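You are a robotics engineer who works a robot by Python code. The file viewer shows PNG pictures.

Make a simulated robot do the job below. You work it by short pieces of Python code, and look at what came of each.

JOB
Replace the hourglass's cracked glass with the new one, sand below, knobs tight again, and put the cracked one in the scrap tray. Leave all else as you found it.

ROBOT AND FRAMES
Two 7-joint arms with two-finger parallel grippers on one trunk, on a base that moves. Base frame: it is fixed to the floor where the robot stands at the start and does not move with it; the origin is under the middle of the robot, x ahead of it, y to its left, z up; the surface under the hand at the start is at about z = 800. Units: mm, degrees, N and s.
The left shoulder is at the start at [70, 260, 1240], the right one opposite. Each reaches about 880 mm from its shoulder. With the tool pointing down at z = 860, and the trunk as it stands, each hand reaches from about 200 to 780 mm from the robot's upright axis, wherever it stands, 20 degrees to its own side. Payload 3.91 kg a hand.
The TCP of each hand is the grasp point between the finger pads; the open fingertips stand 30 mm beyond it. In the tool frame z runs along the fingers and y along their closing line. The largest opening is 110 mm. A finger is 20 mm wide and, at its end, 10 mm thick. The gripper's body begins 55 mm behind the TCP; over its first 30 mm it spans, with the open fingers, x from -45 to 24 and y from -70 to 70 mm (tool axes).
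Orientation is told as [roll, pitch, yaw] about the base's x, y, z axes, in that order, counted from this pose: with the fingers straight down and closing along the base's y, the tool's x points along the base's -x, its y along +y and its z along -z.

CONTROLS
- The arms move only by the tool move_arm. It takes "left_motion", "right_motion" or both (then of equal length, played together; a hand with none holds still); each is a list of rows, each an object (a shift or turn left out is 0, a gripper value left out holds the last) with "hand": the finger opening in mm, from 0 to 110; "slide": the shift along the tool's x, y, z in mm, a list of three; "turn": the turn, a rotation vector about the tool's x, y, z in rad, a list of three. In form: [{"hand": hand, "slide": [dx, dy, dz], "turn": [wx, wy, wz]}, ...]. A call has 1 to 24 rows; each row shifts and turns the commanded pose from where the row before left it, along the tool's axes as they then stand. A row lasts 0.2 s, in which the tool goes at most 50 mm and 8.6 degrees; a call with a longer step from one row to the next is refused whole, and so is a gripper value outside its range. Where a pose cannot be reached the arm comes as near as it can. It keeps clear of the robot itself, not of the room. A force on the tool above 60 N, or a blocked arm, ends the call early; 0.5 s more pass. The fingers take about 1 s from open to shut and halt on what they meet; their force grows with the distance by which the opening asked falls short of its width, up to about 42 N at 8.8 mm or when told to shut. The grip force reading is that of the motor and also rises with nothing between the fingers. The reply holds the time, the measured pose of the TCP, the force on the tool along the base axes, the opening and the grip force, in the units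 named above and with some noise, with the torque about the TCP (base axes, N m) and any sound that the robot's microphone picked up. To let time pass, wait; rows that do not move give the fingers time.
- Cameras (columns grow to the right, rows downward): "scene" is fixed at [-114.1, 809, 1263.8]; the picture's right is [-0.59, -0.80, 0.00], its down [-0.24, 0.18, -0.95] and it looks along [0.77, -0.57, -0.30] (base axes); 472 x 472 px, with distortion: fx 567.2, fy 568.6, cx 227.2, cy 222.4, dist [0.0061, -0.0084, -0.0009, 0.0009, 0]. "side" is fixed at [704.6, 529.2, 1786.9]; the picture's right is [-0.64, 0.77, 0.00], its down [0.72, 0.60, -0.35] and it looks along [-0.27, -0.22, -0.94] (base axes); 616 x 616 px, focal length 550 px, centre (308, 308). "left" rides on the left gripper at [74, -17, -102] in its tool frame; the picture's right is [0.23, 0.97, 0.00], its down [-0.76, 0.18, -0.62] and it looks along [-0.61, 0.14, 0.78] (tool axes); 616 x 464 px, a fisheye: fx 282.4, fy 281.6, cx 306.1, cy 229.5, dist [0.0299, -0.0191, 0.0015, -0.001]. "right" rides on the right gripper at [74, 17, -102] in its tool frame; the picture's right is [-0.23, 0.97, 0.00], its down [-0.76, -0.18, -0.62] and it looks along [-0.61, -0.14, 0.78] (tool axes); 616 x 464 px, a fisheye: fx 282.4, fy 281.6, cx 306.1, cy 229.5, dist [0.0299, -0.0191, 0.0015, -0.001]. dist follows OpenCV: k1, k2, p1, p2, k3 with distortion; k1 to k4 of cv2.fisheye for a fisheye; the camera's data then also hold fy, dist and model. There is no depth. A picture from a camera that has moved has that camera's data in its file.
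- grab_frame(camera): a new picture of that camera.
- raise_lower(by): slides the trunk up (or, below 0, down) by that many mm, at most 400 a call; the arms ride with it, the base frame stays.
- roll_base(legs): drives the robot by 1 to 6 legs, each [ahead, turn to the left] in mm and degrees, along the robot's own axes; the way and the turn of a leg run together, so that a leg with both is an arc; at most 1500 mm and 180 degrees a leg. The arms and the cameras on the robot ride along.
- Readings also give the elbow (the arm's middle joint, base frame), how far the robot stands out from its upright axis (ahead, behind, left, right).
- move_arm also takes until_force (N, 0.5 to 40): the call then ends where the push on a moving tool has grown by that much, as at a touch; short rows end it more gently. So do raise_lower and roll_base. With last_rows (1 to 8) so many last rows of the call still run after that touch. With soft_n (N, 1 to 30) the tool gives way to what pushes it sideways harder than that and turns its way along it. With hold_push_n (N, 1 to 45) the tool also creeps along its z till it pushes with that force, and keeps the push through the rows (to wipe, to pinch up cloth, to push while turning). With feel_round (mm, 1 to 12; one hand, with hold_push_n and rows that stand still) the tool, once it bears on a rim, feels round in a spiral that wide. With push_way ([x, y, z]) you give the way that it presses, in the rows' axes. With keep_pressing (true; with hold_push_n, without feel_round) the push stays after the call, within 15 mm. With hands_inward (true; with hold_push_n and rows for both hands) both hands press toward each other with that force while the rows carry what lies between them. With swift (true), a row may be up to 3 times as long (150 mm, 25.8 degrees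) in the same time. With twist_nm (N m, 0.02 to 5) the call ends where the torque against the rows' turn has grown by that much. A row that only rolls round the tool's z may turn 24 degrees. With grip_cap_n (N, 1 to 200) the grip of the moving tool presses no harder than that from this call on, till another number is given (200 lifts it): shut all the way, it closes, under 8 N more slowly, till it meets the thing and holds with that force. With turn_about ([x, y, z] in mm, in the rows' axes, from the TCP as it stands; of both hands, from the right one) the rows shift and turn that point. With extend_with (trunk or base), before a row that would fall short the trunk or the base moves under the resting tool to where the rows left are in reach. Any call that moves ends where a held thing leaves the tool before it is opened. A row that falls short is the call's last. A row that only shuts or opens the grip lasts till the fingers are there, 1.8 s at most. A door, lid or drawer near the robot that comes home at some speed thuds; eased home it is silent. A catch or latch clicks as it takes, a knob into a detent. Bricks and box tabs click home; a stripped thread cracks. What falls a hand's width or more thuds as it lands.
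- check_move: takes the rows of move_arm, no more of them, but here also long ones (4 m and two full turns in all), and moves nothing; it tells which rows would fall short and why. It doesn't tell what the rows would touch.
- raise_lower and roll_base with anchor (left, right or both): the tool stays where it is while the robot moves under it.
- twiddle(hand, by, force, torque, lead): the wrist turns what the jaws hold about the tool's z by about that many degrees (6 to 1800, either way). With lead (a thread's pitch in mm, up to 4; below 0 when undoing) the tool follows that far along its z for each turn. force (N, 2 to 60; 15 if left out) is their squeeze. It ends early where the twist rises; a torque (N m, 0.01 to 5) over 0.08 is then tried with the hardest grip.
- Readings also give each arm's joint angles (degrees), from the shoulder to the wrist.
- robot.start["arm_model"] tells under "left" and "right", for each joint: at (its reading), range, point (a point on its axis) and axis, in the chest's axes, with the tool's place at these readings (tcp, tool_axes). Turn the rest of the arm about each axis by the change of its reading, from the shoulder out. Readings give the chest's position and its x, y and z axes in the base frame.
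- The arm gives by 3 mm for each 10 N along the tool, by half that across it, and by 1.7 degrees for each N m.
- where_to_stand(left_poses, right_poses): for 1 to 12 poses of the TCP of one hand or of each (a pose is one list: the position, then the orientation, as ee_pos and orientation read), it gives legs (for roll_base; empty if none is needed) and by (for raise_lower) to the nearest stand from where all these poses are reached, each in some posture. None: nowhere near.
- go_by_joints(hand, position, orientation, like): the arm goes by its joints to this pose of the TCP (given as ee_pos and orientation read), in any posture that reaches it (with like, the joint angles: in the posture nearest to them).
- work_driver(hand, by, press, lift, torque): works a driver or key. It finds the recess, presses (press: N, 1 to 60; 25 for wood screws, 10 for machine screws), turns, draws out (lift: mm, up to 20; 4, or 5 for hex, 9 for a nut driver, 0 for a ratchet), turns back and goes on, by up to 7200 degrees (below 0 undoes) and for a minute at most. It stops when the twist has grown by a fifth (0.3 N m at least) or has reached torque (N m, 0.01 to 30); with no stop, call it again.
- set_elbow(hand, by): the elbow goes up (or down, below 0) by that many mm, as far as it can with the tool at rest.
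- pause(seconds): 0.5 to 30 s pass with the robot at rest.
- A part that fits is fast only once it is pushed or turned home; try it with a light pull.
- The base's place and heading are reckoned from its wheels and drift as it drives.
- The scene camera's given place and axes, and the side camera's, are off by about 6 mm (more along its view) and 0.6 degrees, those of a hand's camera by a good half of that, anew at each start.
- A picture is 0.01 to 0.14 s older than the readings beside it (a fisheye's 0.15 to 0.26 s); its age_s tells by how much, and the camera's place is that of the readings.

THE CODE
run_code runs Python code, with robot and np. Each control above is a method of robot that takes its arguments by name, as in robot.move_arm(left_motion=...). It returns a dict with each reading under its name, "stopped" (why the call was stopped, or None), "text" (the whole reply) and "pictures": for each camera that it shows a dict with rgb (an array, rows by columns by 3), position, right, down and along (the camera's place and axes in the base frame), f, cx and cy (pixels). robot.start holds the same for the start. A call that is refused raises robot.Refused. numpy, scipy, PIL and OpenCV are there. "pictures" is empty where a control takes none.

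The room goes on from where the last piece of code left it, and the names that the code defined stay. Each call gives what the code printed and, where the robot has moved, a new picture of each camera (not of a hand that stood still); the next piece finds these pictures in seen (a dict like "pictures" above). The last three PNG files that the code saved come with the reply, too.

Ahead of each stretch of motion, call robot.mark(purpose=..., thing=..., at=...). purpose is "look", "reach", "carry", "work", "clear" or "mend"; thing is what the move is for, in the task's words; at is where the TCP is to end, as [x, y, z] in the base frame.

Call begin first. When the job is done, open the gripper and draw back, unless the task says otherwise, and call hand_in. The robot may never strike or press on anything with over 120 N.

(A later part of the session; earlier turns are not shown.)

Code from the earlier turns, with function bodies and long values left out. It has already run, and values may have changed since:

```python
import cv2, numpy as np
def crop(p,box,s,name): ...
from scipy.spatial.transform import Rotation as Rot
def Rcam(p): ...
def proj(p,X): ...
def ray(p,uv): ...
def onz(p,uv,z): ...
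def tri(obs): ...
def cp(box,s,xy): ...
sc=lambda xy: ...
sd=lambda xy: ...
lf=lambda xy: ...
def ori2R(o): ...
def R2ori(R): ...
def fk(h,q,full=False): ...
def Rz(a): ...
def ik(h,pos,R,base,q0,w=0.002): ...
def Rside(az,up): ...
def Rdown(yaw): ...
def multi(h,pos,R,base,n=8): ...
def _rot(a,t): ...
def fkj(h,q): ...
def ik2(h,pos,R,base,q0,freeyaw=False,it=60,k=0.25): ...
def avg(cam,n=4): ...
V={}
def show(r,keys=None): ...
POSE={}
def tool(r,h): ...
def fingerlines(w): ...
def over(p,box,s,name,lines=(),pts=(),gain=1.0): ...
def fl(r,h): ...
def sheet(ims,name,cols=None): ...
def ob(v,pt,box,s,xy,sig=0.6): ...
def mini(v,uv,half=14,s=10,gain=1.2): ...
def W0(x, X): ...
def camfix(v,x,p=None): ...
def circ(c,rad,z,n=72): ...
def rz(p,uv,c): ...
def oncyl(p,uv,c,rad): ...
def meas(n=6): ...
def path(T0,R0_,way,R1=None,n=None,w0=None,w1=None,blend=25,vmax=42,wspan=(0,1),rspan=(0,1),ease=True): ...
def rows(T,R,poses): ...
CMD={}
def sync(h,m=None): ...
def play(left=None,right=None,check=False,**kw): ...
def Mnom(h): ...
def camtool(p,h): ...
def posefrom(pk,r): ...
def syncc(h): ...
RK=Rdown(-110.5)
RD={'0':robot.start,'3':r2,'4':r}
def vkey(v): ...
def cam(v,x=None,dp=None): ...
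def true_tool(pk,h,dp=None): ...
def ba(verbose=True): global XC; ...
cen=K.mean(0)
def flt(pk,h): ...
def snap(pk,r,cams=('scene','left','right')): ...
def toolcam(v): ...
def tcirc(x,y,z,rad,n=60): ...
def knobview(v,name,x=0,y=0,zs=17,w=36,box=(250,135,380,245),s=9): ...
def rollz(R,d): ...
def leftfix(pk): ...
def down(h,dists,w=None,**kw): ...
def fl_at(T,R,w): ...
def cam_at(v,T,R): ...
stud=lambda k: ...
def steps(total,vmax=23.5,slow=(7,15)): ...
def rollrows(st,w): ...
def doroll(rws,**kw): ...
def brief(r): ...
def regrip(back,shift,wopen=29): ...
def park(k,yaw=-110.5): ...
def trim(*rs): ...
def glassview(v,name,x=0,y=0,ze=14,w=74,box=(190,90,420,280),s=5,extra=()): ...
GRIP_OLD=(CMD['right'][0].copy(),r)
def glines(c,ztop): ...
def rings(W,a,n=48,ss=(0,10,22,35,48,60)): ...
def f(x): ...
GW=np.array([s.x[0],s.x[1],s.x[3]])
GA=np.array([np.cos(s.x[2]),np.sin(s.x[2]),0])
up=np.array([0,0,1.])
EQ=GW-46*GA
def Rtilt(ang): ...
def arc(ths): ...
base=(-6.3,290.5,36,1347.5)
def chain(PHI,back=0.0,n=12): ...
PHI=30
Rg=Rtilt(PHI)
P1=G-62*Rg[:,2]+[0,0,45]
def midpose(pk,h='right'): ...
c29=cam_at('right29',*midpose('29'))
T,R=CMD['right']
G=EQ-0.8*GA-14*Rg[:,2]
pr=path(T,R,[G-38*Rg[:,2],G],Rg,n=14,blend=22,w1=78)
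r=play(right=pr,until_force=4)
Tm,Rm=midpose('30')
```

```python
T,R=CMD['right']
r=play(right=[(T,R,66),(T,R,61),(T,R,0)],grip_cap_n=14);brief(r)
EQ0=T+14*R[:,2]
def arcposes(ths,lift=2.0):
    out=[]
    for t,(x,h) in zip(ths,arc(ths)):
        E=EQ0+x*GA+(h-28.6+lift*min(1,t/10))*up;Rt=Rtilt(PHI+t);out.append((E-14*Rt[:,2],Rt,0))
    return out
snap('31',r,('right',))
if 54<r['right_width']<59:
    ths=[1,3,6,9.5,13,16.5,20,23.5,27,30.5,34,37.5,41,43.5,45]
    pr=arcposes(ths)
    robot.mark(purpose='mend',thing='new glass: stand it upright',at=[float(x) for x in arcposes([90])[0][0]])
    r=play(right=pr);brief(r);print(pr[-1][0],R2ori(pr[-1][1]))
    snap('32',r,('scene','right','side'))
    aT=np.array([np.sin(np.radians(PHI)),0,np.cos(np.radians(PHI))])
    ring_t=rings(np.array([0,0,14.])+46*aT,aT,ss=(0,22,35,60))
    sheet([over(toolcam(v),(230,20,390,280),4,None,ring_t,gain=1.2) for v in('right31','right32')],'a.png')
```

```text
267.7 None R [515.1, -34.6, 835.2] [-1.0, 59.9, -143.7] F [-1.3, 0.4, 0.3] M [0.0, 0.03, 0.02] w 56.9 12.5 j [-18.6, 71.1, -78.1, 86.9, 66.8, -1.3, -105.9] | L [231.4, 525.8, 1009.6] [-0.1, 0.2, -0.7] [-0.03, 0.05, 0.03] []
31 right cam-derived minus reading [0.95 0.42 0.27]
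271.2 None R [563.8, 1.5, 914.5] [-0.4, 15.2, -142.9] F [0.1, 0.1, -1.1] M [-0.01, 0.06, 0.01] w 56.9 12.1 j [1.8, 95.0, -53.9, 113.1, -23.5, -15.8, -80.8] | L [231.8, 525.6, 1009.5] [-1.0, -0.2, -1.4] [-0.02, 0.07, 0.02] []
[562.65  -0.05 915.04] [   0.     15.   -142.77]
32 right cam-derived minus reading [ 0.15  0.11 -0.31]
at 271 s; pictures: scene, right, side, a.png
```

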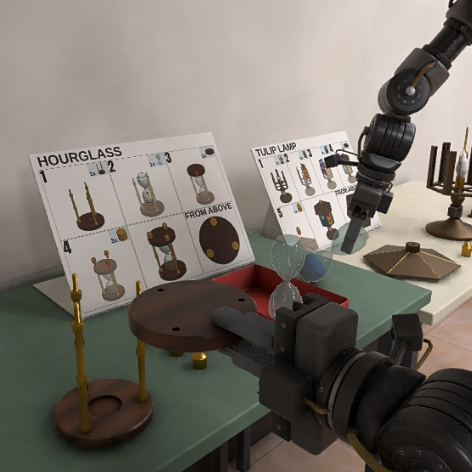

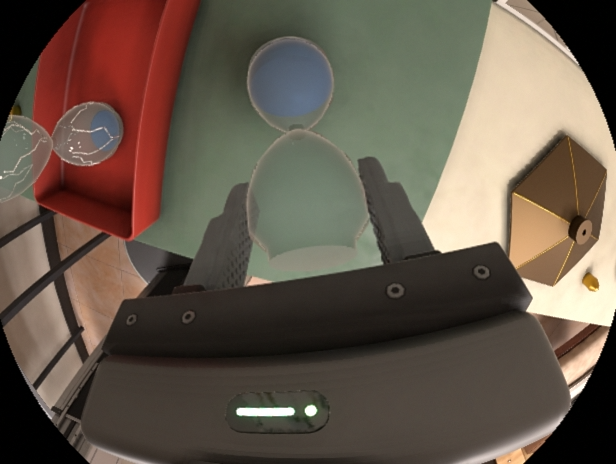

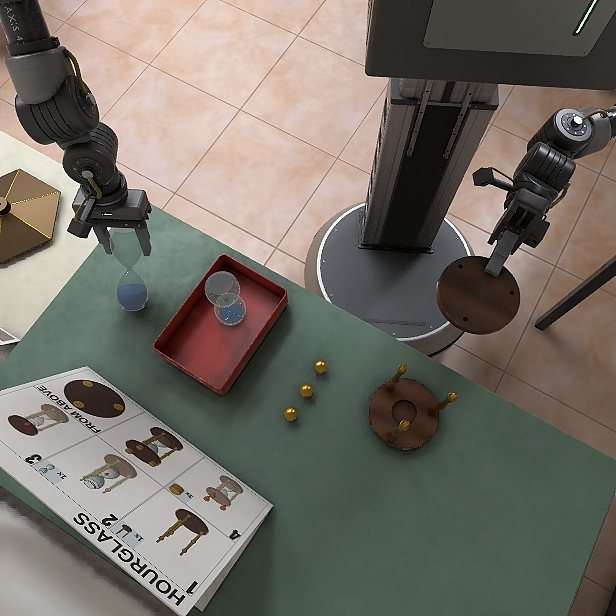

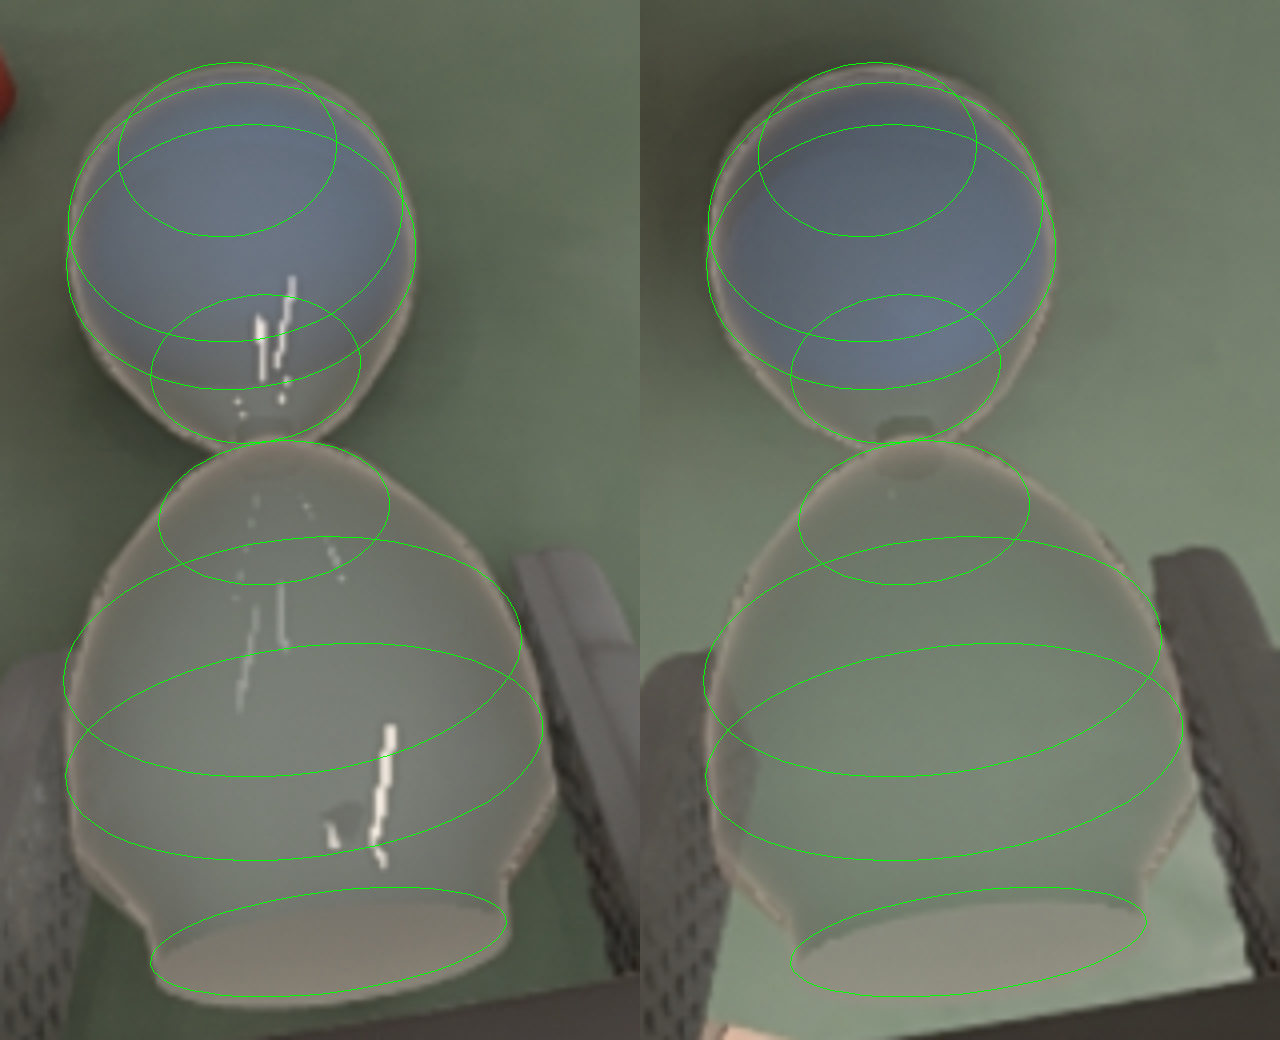

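```python
ths=[46,48,51,54,57,60,63,66,69,72,75,78,81,84,86.5,88.5,90]
x45=arc([45])[0][0];pr=[]
for t,(x,h) in zip(ths,arc(ths)):
    E=EQ0+(x45+(x-x45)*0.6)*GA+(h-28.6+2+6*min(1,(t-45)/12))*up;Rt=Rtilt(PHI+t);pr.append((E-14*Rt[:,2],Rt,0))
c=robot.check_move(right_motion=rows(*CMD['right'],pr));print(c['text'],E)
if 'every row' in c['text']:
    r=play(right=pr);brief(r);print(pr[-1][0],R2ori(pr[-1][1]))
    snap('33',r,('scene','right','side'))
    Tm,Rm=midpose('33')
    over(toolcam('right33'),(230,20,390,280),4,'a.png',ring_t,gain=1.2)
    over(cam('scene33'),(265,180,365,300),8,'b.png',[l@Rm.T+Tm for l in ring_t],gain=1.2)
    print('axis',Rm@aT,'foot',Tm+Rm@(np.array([0,0,14])+120*aT))
```

```text
every row is in reach [608.82  35.03 928.66]
275.1 None R [615.2, 40.0, 941.3] [-0.3, -29.9, -142.8] F [-0.6, -0.6, -1.6] M [0.02, -0.02, 0.0] w 56.9 12.0 j [82.9, 57.4, -120.1, 73.0, -83.6, 14.3, -77.9] | L [231.7, 525.9, 1009.4] [0.5, 0.2, -0.3] [-0.03, 0.08, 0.0] []
[614.39  39.26 940.78] [   0.    -30.   -142.77]
33 right cam-derived minus reading [ 1.37 -1.19  0.33]
axis [-0.  0. -1.] foot [609.98  35.72 809.34]
at 275 s; pictures: scene, right, side, a.png, b.png
```

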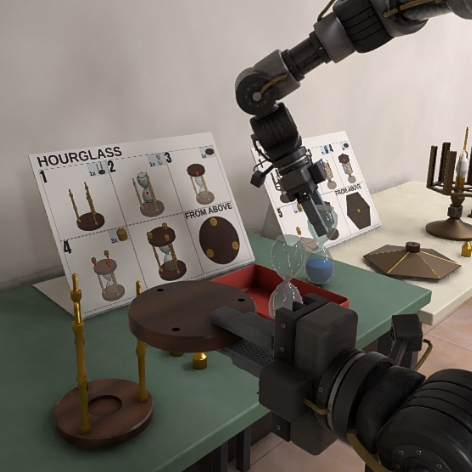

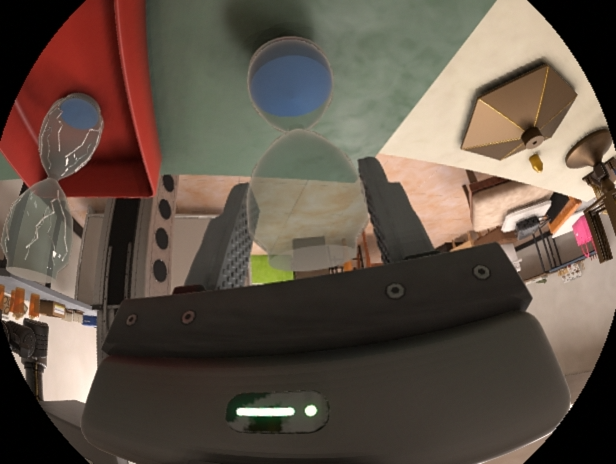

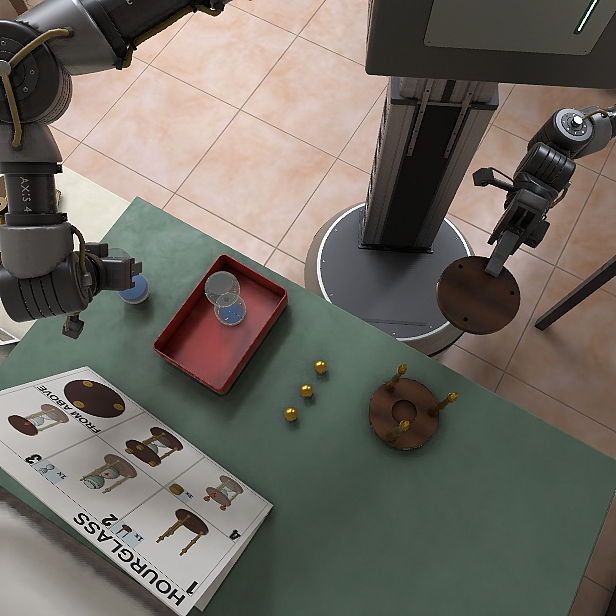

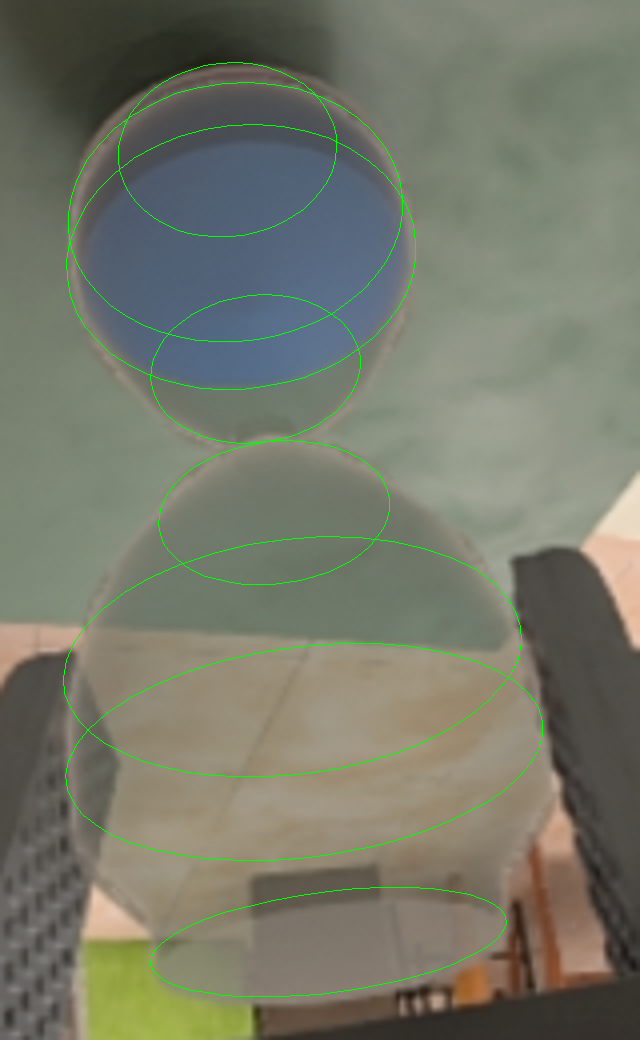

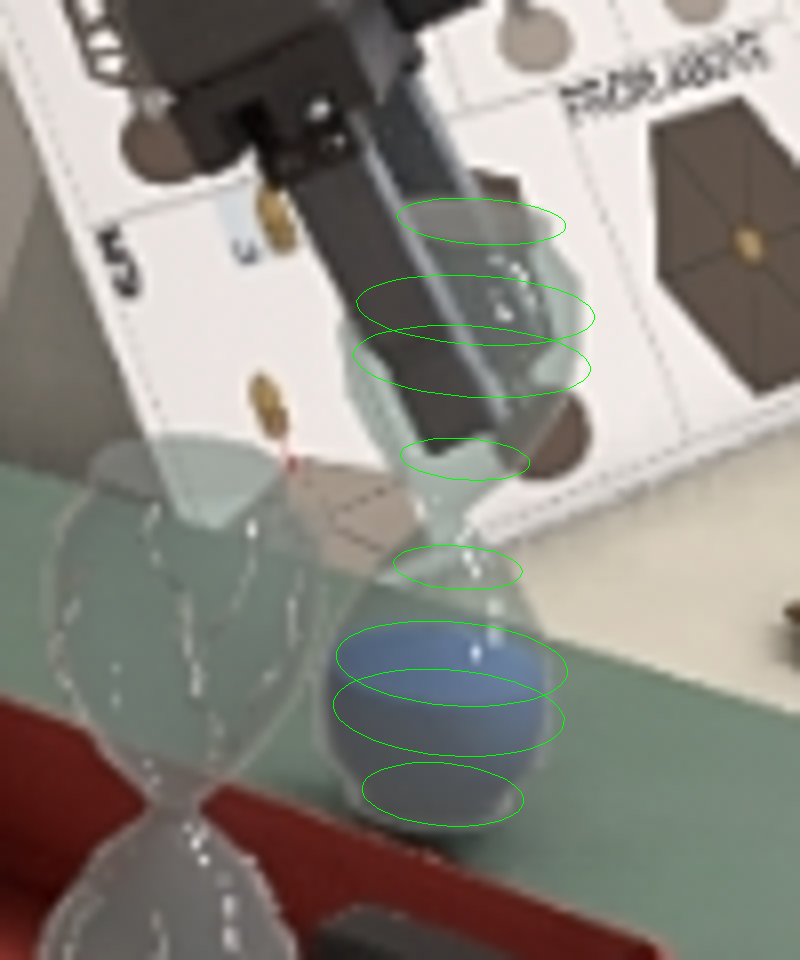

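```python
Tb=CMD['right'][0].copy();zb=r['right_ee_pos'][2]
r=down('right',[2,4,6,7.5,9,10.5,12,13.5],until_force=2.5);brief(r)
snap('34',r,('scene','right','side'));Tm,Rm=midpose('34');print('foot',Tm+Rm@(np.array([0,0,14])+120*aT))
over(toolcam('right34'),(230,20,390,280),4,'a.png',ring_t,gain=1.2);
```

```text
276.8 stopped in row 6 (right hand): the force on the tool changed by as much as was asked; the commanded pose now lies on the row's line, as far along as the tool got R [614.8, 40.7, 932.5] [-0.3, -29.9, -142.8] F [0.0, -0.1, -1.3] M [0.0, 0.0, 0.02] w 56.9 12.2 j [85.8, 55.9, -127.9, 73.9, -78.5, 17.6, -76.0] | L [231.9, 525.7, 1009.5] [0.0, 1.1, -1.1] [-0.01, 0.06, 0.0] []
34 right cam-derived minus reading [ 0.81 -0.66 -1.05]
foot [609.32  36.62 799.85]
at 277 s; pictures: scene, right, side, a.png
```

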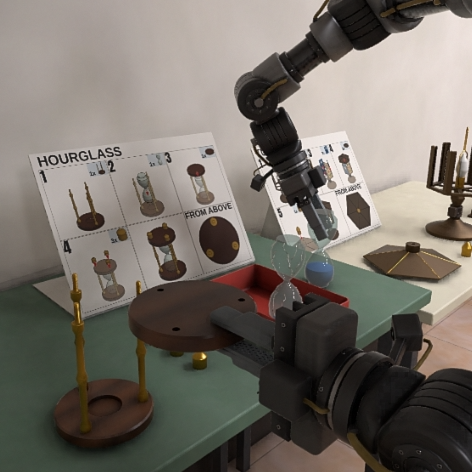

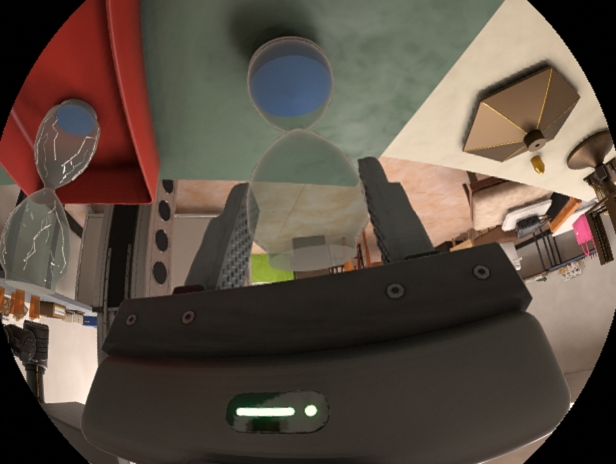

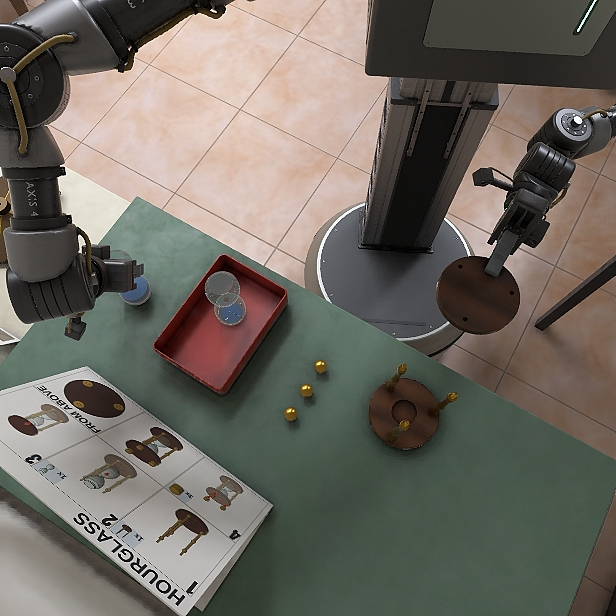

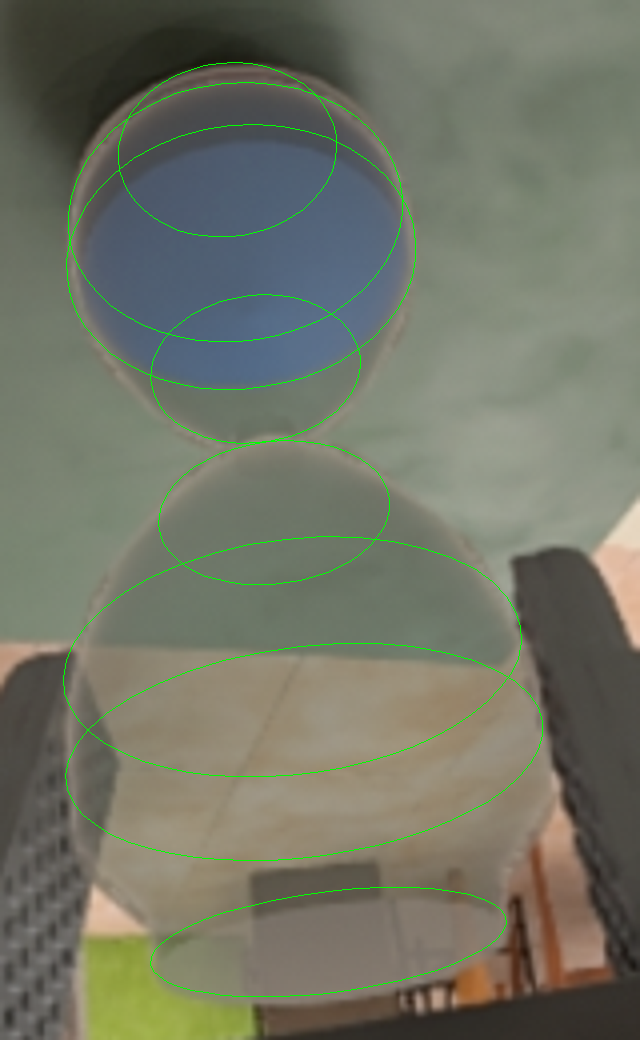

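```python
R=CMD['right'][1];T=Tb-[0,0,9.0];CMD['right']=(T,R);E=T+14*R[:,2]
robot.mark(purpose='mend',thing='new glass: grip it upright',at=[float(x) for x in E+14.5*up])
r=play(right=[(T,R,88)]);brief(r)
pr=[]
for a in (119,117,114,111,108,105,102,99,96,93,91,90):
    Rt=Rtilt(a);pr.append((E-14*Rt[:,2]+up*0.8*(120-a)/30,Rt,88))
r=play(right=pr,until_force=3);brief(r)
snap('35',r,('scene','right','side'));glassview('right35','a.png',w=r['right_width']);
```

```text
277.6 None R [614.9, 40.7, 932.3] [-0.3, -29.9, -142.8] F [1.0, -0.4, -0.8] M [-0.02, -0.01, 0.0] w 88.0 0.1 j [85.7, 55.9, -127.9, 73.8, -78.5, 17.7, -76.1] | L [231.6, 525.8, 1009.5] [-0.5, -0.1, -0.8] [-0.04, 0.1, 0.0] []
280.5 None R [609.8, 36.3, 936.0] [-0.6, 0.1, -143.0] F [0.5, 0.0, 0.3] M [-0.04, -0.03, 0.02] w 88.0 0.0 j [88.6, 80.4, -120.8, 102.0, -58.1, -6.2, -71.2] | L [231.7, 525.9, 1009.5] [0.7, 0.6, -2.0] [-0.01, 0.06, 0.03] []
35 right cam-derived minus reading [-1.36  0.22  1.06]
at 281 s; pictures: scene, right, side, a.png
```

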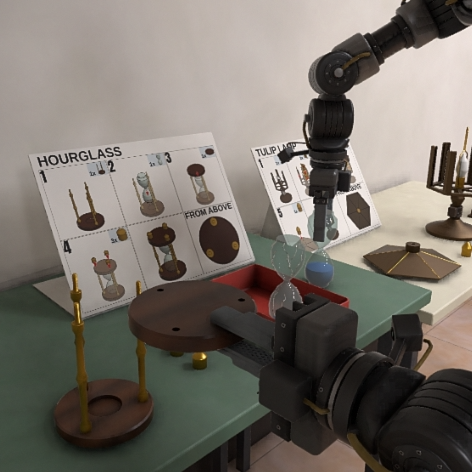

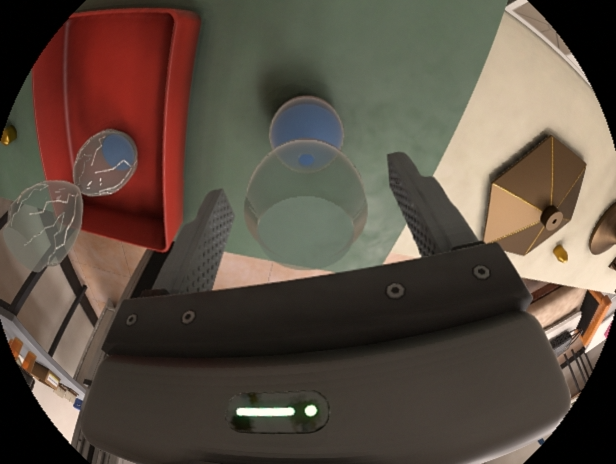

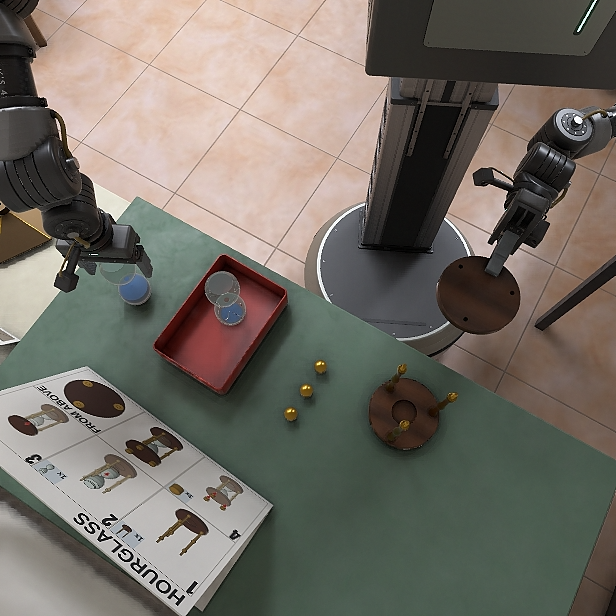

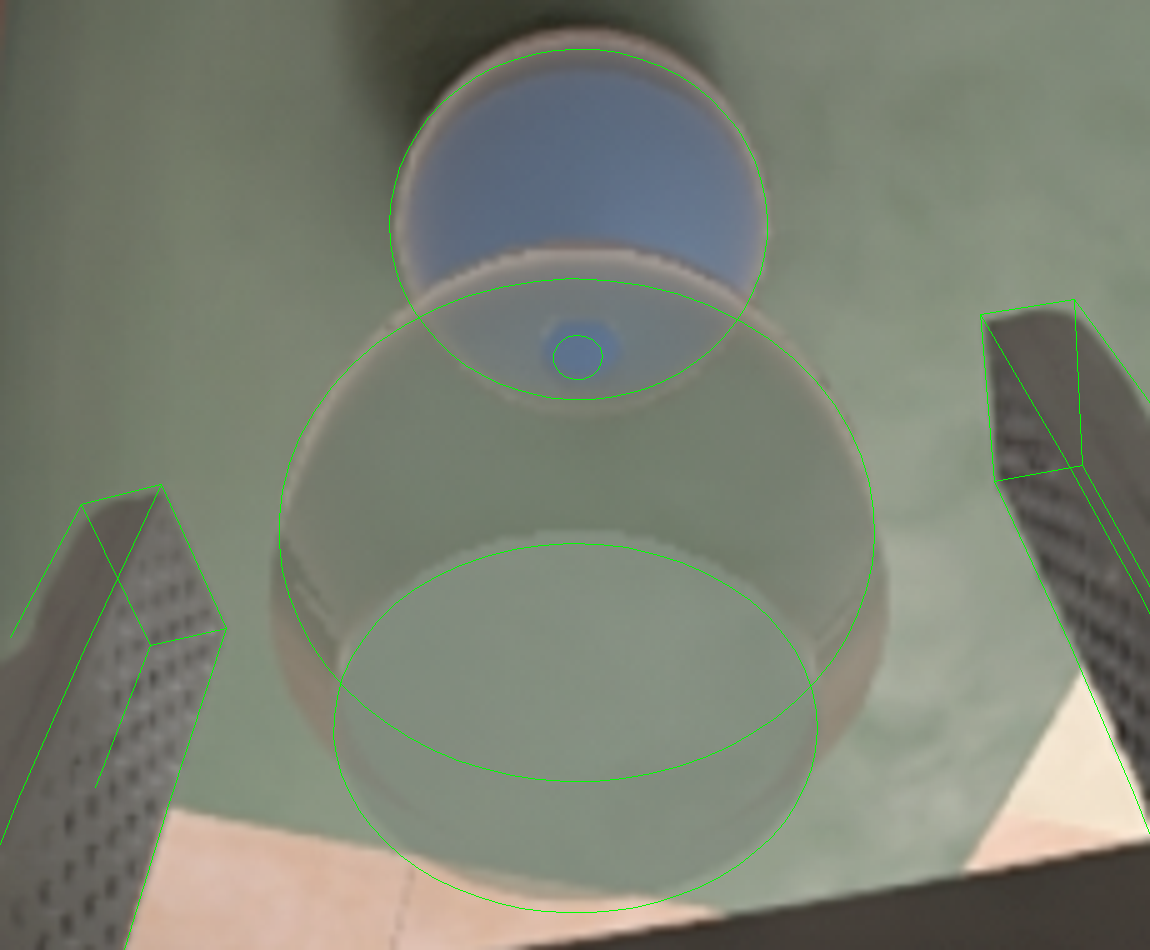

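```python
T,R=CMD['right']
CMD['right']=(T,ori2R([-0.45,0.05,-142.9]));R1=Rdown(-142.8);T1=T+R@np.array([1.1,0,0])
r=play(right=[((T+T1)/2,R1,76),(T1,R1,66),(T1,R1,61),(T1,R1,0)],grip_cap_n=12);brief(r)
snap('36',r,('scene','right','side'));glassview('right36','a.png',w=r['right_width'])
T,R=CMD['right']
OV=np.r_[GRIP_OLD[0][:2],1150]
pr=path(T,R,[T+[3,0,105],[590,220,1140],np.r_[OV[:2]+[20,-70],1152],OV],RK,blend=[50,60,30],n=24,w1=0,rspan=(0.2,0.9))
print([np.round(x[0]).tolist() for x in pr]);play(right=pr,check=True)
q=np.array(r['right_joint angles'])
for Tp,Rp,_ in pr[1::2]:
    q,e,m,pts,_=ik2('right',Tp,Rp,base,q,k=0.05);print('  ',Tp.round(),q.round(),round(e,1),round(m),pts[3].round())
```

```text
283.2 None R [609.0, 36.1, 936.1] [0.1, 0.0, -142.9] F [0.1, -0.4, 0.8] M [0.0, 0.07, 0.01] w 56.9 8.9 j [88.4, 80.0, -120.6, 101.9, -58.4, -6.6, -70.9] | L [231.5, 525.8, 1009.6] [0.0, -0.4, -1.3] [-0.01, 0.13, -0.01] []
36 right cam-derived minus reading [ 1.72 -1.07  0.57]
[[610.0, 36.0, 942.0], [610.0, 36.0, 958.0], [611.0, 36.0, 982.0], [612.0, 39.0, 1014.0], [610.0, 53.0, 1042.0], [608.0, 78.0, 1062.0], [604.0, 106.0, 1078.0], [601.0, 133.0, 1093.0], [597.0, 161.0, 1108.0], [593.0, 190.0, 1122.0], [587.0, 219.0, 1133.0], [578.0, 249.0, 1140.0], [567.0, 279.0, 1143.0], [556.0, 309.0, 1144.0], [545.0, 339.0, 1145.0], [533.0, 368.0, 1146.0], [522.0, 398.0, 1148.0], [510.0, 428.0, 1149.0], [499.0, 458.0, 1150.0], [488.0, 488.0, 1151.0], [478.0, 518.0, 1151.0], [472.0, 541.0, 1151.0], [467.0, 557.0, 1150.0], [465.0, 564.0, 1150.0]]
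every row is in reach
   [610.  36. 958.] [  85.   82. -112.  104.  -64.   -7.  -71.] 0.0 20 [ 486. -132. 1329.]
   [ 612.   39. 1014.] [  90.   84. -104.  108.  -76.   -4.  -69.] 0.0 8 [ 476. -143. 1339.]
   [ 608.   78. 1062.] [  99.   81. -105.  113.  -84.   -1.  -60.] 1.4 0 [ 493. -125. 1354.]
   [ 601.  133. 1093.] [ 110.   73. -113.  117.  -84.    3.  -53.] 0.0 0 [ 520.  -86. 1383.]
   [ 593.  190. 1122.] [ 115.   64. -116.  118.  -82.    8.  -48.] 0.0 2 [ 541.  -39. 1417.]
   [ 578.  249. 1140.] [ 117.   54. -118.  119.  -78.   11.  -43.] 0.0 6 [ 555.   16. 1446.]
   [ 556.  309. 1144.] [ 117.   45. -117.  118.  -74.   13.  -39.] 0.0 10 [ 562.   77. 1464.]
   [ 533.  368. 1146.] [ 116.   35. -116.  115.  -71.   14.  -36.] 0.0 13 [ 560.  140. 1476.]
   [ 510.  428. 1149.] [ 115.   25. -115.  110.  -69.   16.  -36.] 0.0 15 [ 548.  202. 1484.]
   [ 488.  488. 1151.] [ 114.   16. -115.  102.  -68.   19.  -38.] 0.0 16 [ 527.  261. 1488.]
   [ 472.  541. 1151.] [ 113.    8. -115.   93.  -67.   22.  -39.] 0.0 17 [ 502.  311. 1485.]
   [ 465.  564. 1150.] [ 113.    4. -115.   88.  -67.   23.  -40.] 0.0 17 [ 489.  332. 1482.]
at 283 s; pictures: scene, right, side, a.png
```

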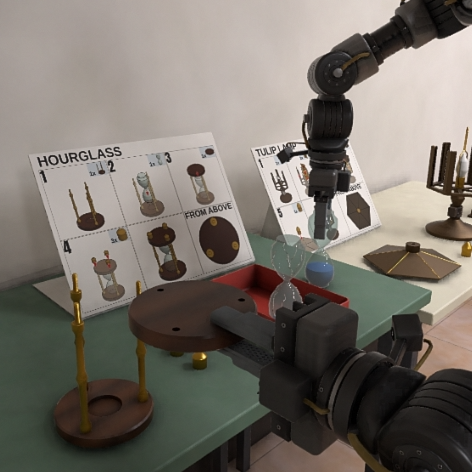

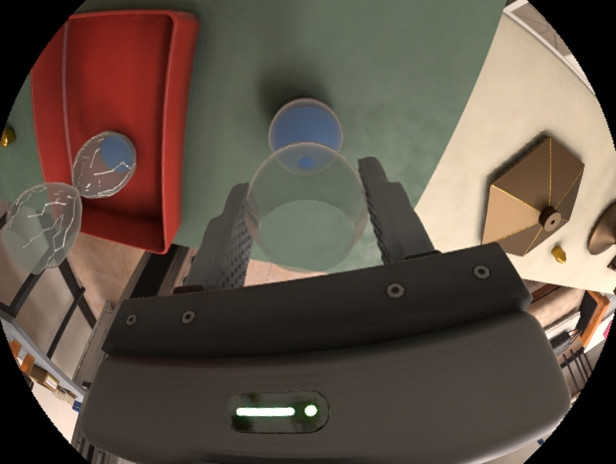

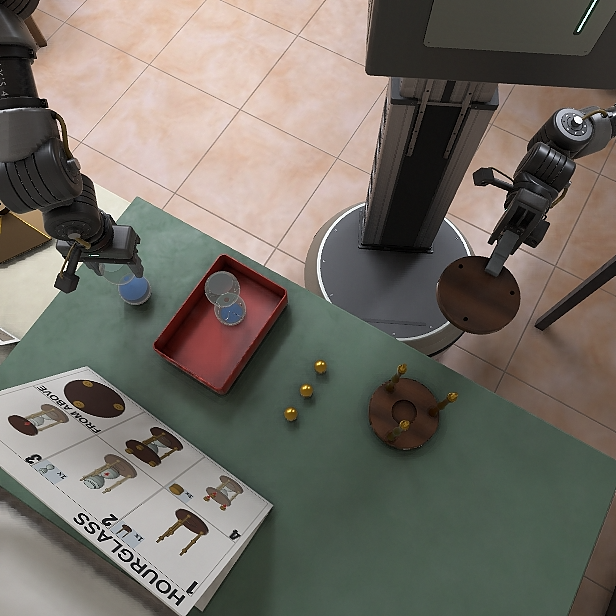

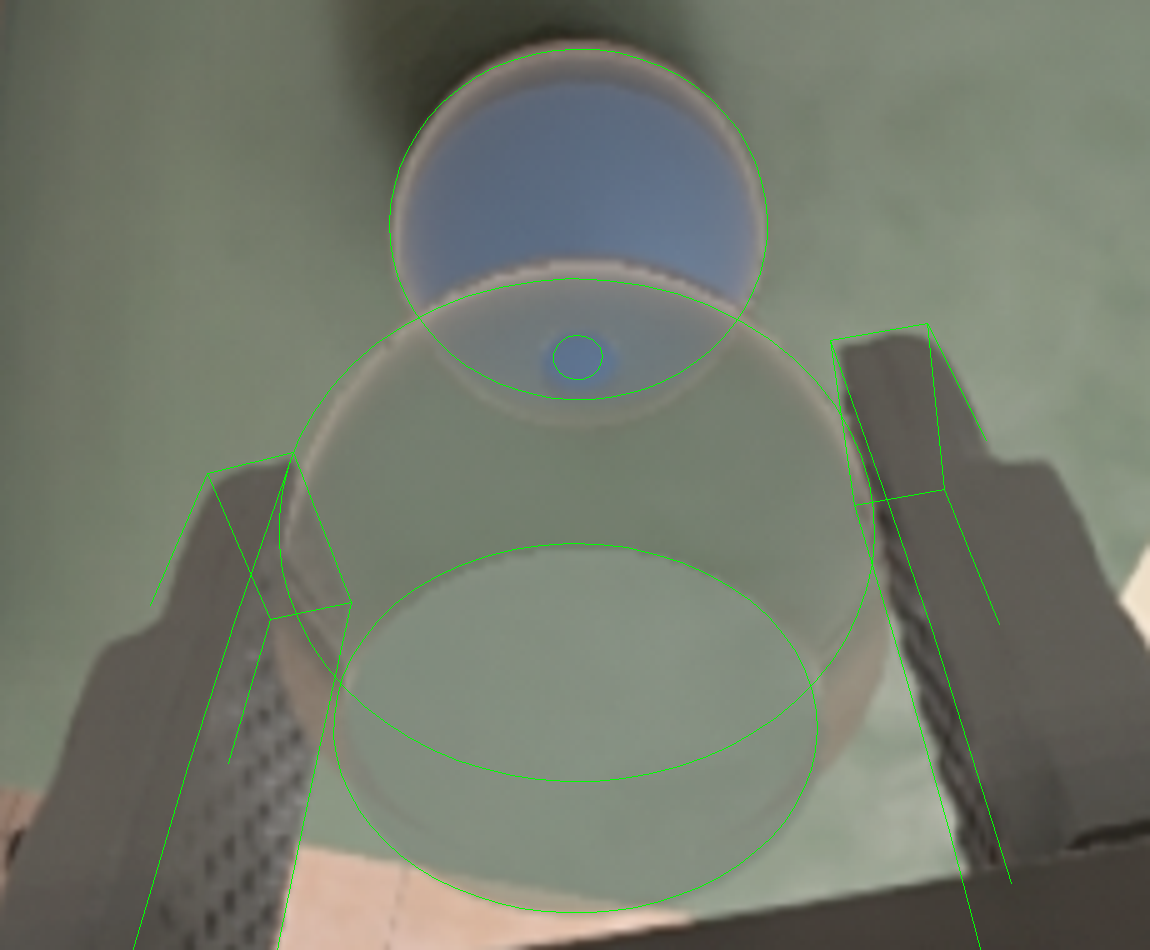

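```python
T,R=CMD['right']
full=path(T,R,[T+[2,0,95],[640,130,1035],[625,290,1070],[540,440,1152],OV],RK,blend=[35,60,60,50],n=38,w1=0,rspan=(0.15,0.9))
print([np.round(x[0]).tolist() for x in full])
robot.mark(purpose='carry',thing='new glass',at=[float(GRIP_OLD[0][0]),float(GRIP_OLD[0][1]),949.])
c=robot.check_move(right_motion=rows(T,R,full[1::2]));print(c['text'])
if 'every row' in c['text']:
    r=play(right=full[:24]);brief(r)
    if not r['stopped']:
        r=play(right=full[24:]);brief(r)
snap('37',r,('scene','right','left'));glassview('right37','a.png',w=r['right_width']);
```

```text
[[610.0, 36.0, 939.0], [610.0, 36.0, 949.0], [610.0, 36.0, 963.0], [611.0, 36.0, 983.0], [611.0, 36.0, 1002.0], [614.0, 43.0, 1020.0], [618.0, 58.0, 1030.0], [624.0, 77.0, 1032.0], [629.0, 95.0, 1033.0], [633.0, 114.0, 1035.0], [636.0, 133.0, 1037.0], [637.0, 152.0, 1040.0], [636.0, 171.0, 1044.0], [634.0, 190.0, 1048.0], [633.0, 209.0, 1052.0], [631.0, 228.0, 1056.0], [629.0, 246.0, 1061.0], [625.0, 265.0, 1066.0], [621.0, 283.0, 1072.0], [615.0, 300.0, 1078.0], [609.0, 317.0, 1085.0], [601.0, 332.0, 1093.0], [592.0, 348.0, 1102.0], [584.0, 363.0, 1110.0], [575.0, 378.0, 1118.0], [567.0, 393.0, 1126.0], [558.0, 408.0, 1135.0], [549.0, 424.0, 1141.0], [539.0, 440.0, 1146.0], [530.0, 457.0, 1150.0], [520.0, 473.0, 1151.0], [510.0, 490.0, 1151.0], [500.0, 506.0, 1151.0], [490.0, 523.0, 1151.0], [480.0, 540.0, 1150.0], [473.0, 552.0, 1150.0], [468.0, 560.0, 1150.0], [465.0, 564.0, 1150.0]]
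every row is in reach
288.5 None R [586.7, 364.9, 1112.6] [0.2, -0.4, -121.9] F [-0.5, 0.6, -1.8] M [0.02, 0.02, -0.02] w 56.9 8.7 j [110.3, 36.3, -117.5, 103.9, -71.8, 12.2, -46.7] | L [231.4, 526.4, 1009.4] [0.5, 0.4, -0.4] [0.03, 0.06, 0.02] []
291.7 None R [466.9, 566.3, 1151.1] [0.3, 0.1, -110.8] F [0.9, 0.7, -1.7] M [-0.02, -0.01, -0.02] w 56.9 9.1 j [111.9, 4.2, -112.4, 86.9, -70.7, 22.6, -41.0] | L [231.5, 526.1, 1009.5] [0.3, -0.2, -1.3] [0.0, 0.07, -0.03] []
37 left cam-derived minus reading [0.07 0.35 0.96]
37 right cam-derived minus reading [-1.5  -0.48 -0.25]
at 292 s; pictures: scene, right, side, a.png
```

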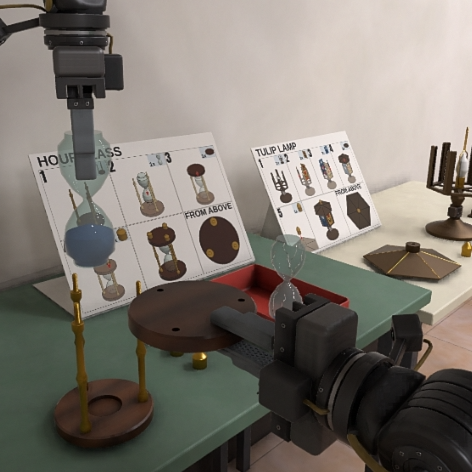

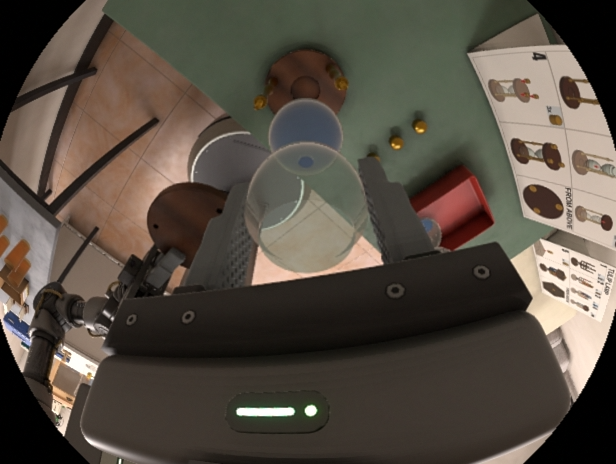

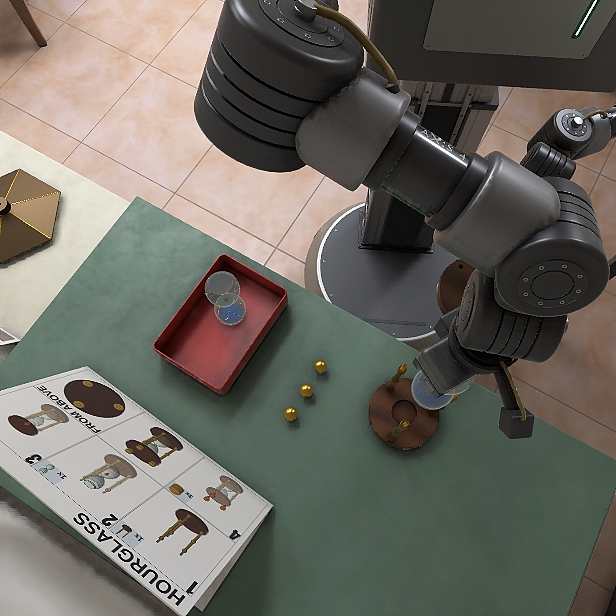

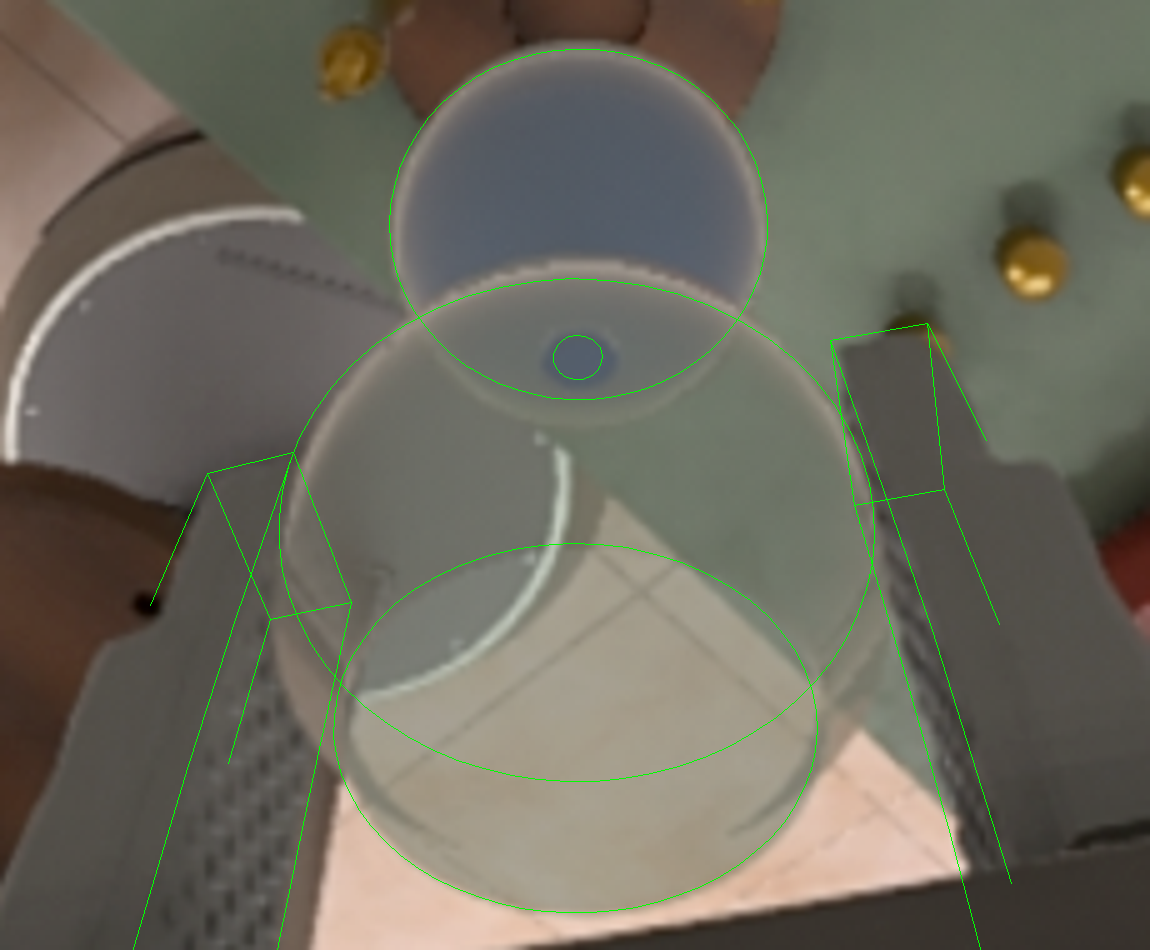

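```python
T,R=CMD['right'];tg=np.r_[T[:2]+[-0.6,-1.6],962.3]
pr=path(T,R,[np.r_[tg[:2],1130],tg],RK,n=12,w1=0)
r=play(right=pr);brief(r)
snap('38',r,('scene','right','left'))
rec=[circ(cen,22,818),circ(cen,22,814)]
sheet([over(cam(v),(70,340,145,435),8,None,rec,gain=1.4) for v in('scene25','scene38')],'a.png')
sheet([over(V[v],(165,45,435,245),3,None,gain=1.4) for v in('right25','right38')],'b.png')
sheet([over(cam(v),(395,95,490,195),7,None,rec,gain=1.4) for v in('left24','left38')],'c.png')
```

```text
294.6 None R [465.2, 563.7, 961.1] [0.3, 0.1, -110.8] F [0.4, 0.5, -1.6] M [0.01, 0.01, -0.01] w 56.9 9.0 j [92.8, 1.3, -121.4, 79.5, -59.7, 7.8, -43.7] | L [231.7, 526.0, 1009.5] [-0.2, 0.2, -1.3] [-0.05, 0.1, 0.01] []
38 left cam-derived minus reading [-0.03  0.34  0.96]
38 right cam-derived minus reading [1.47 0.51 0.73]
at 295 s; pictures: scene, right, side, a.png, b.png, c.png
```

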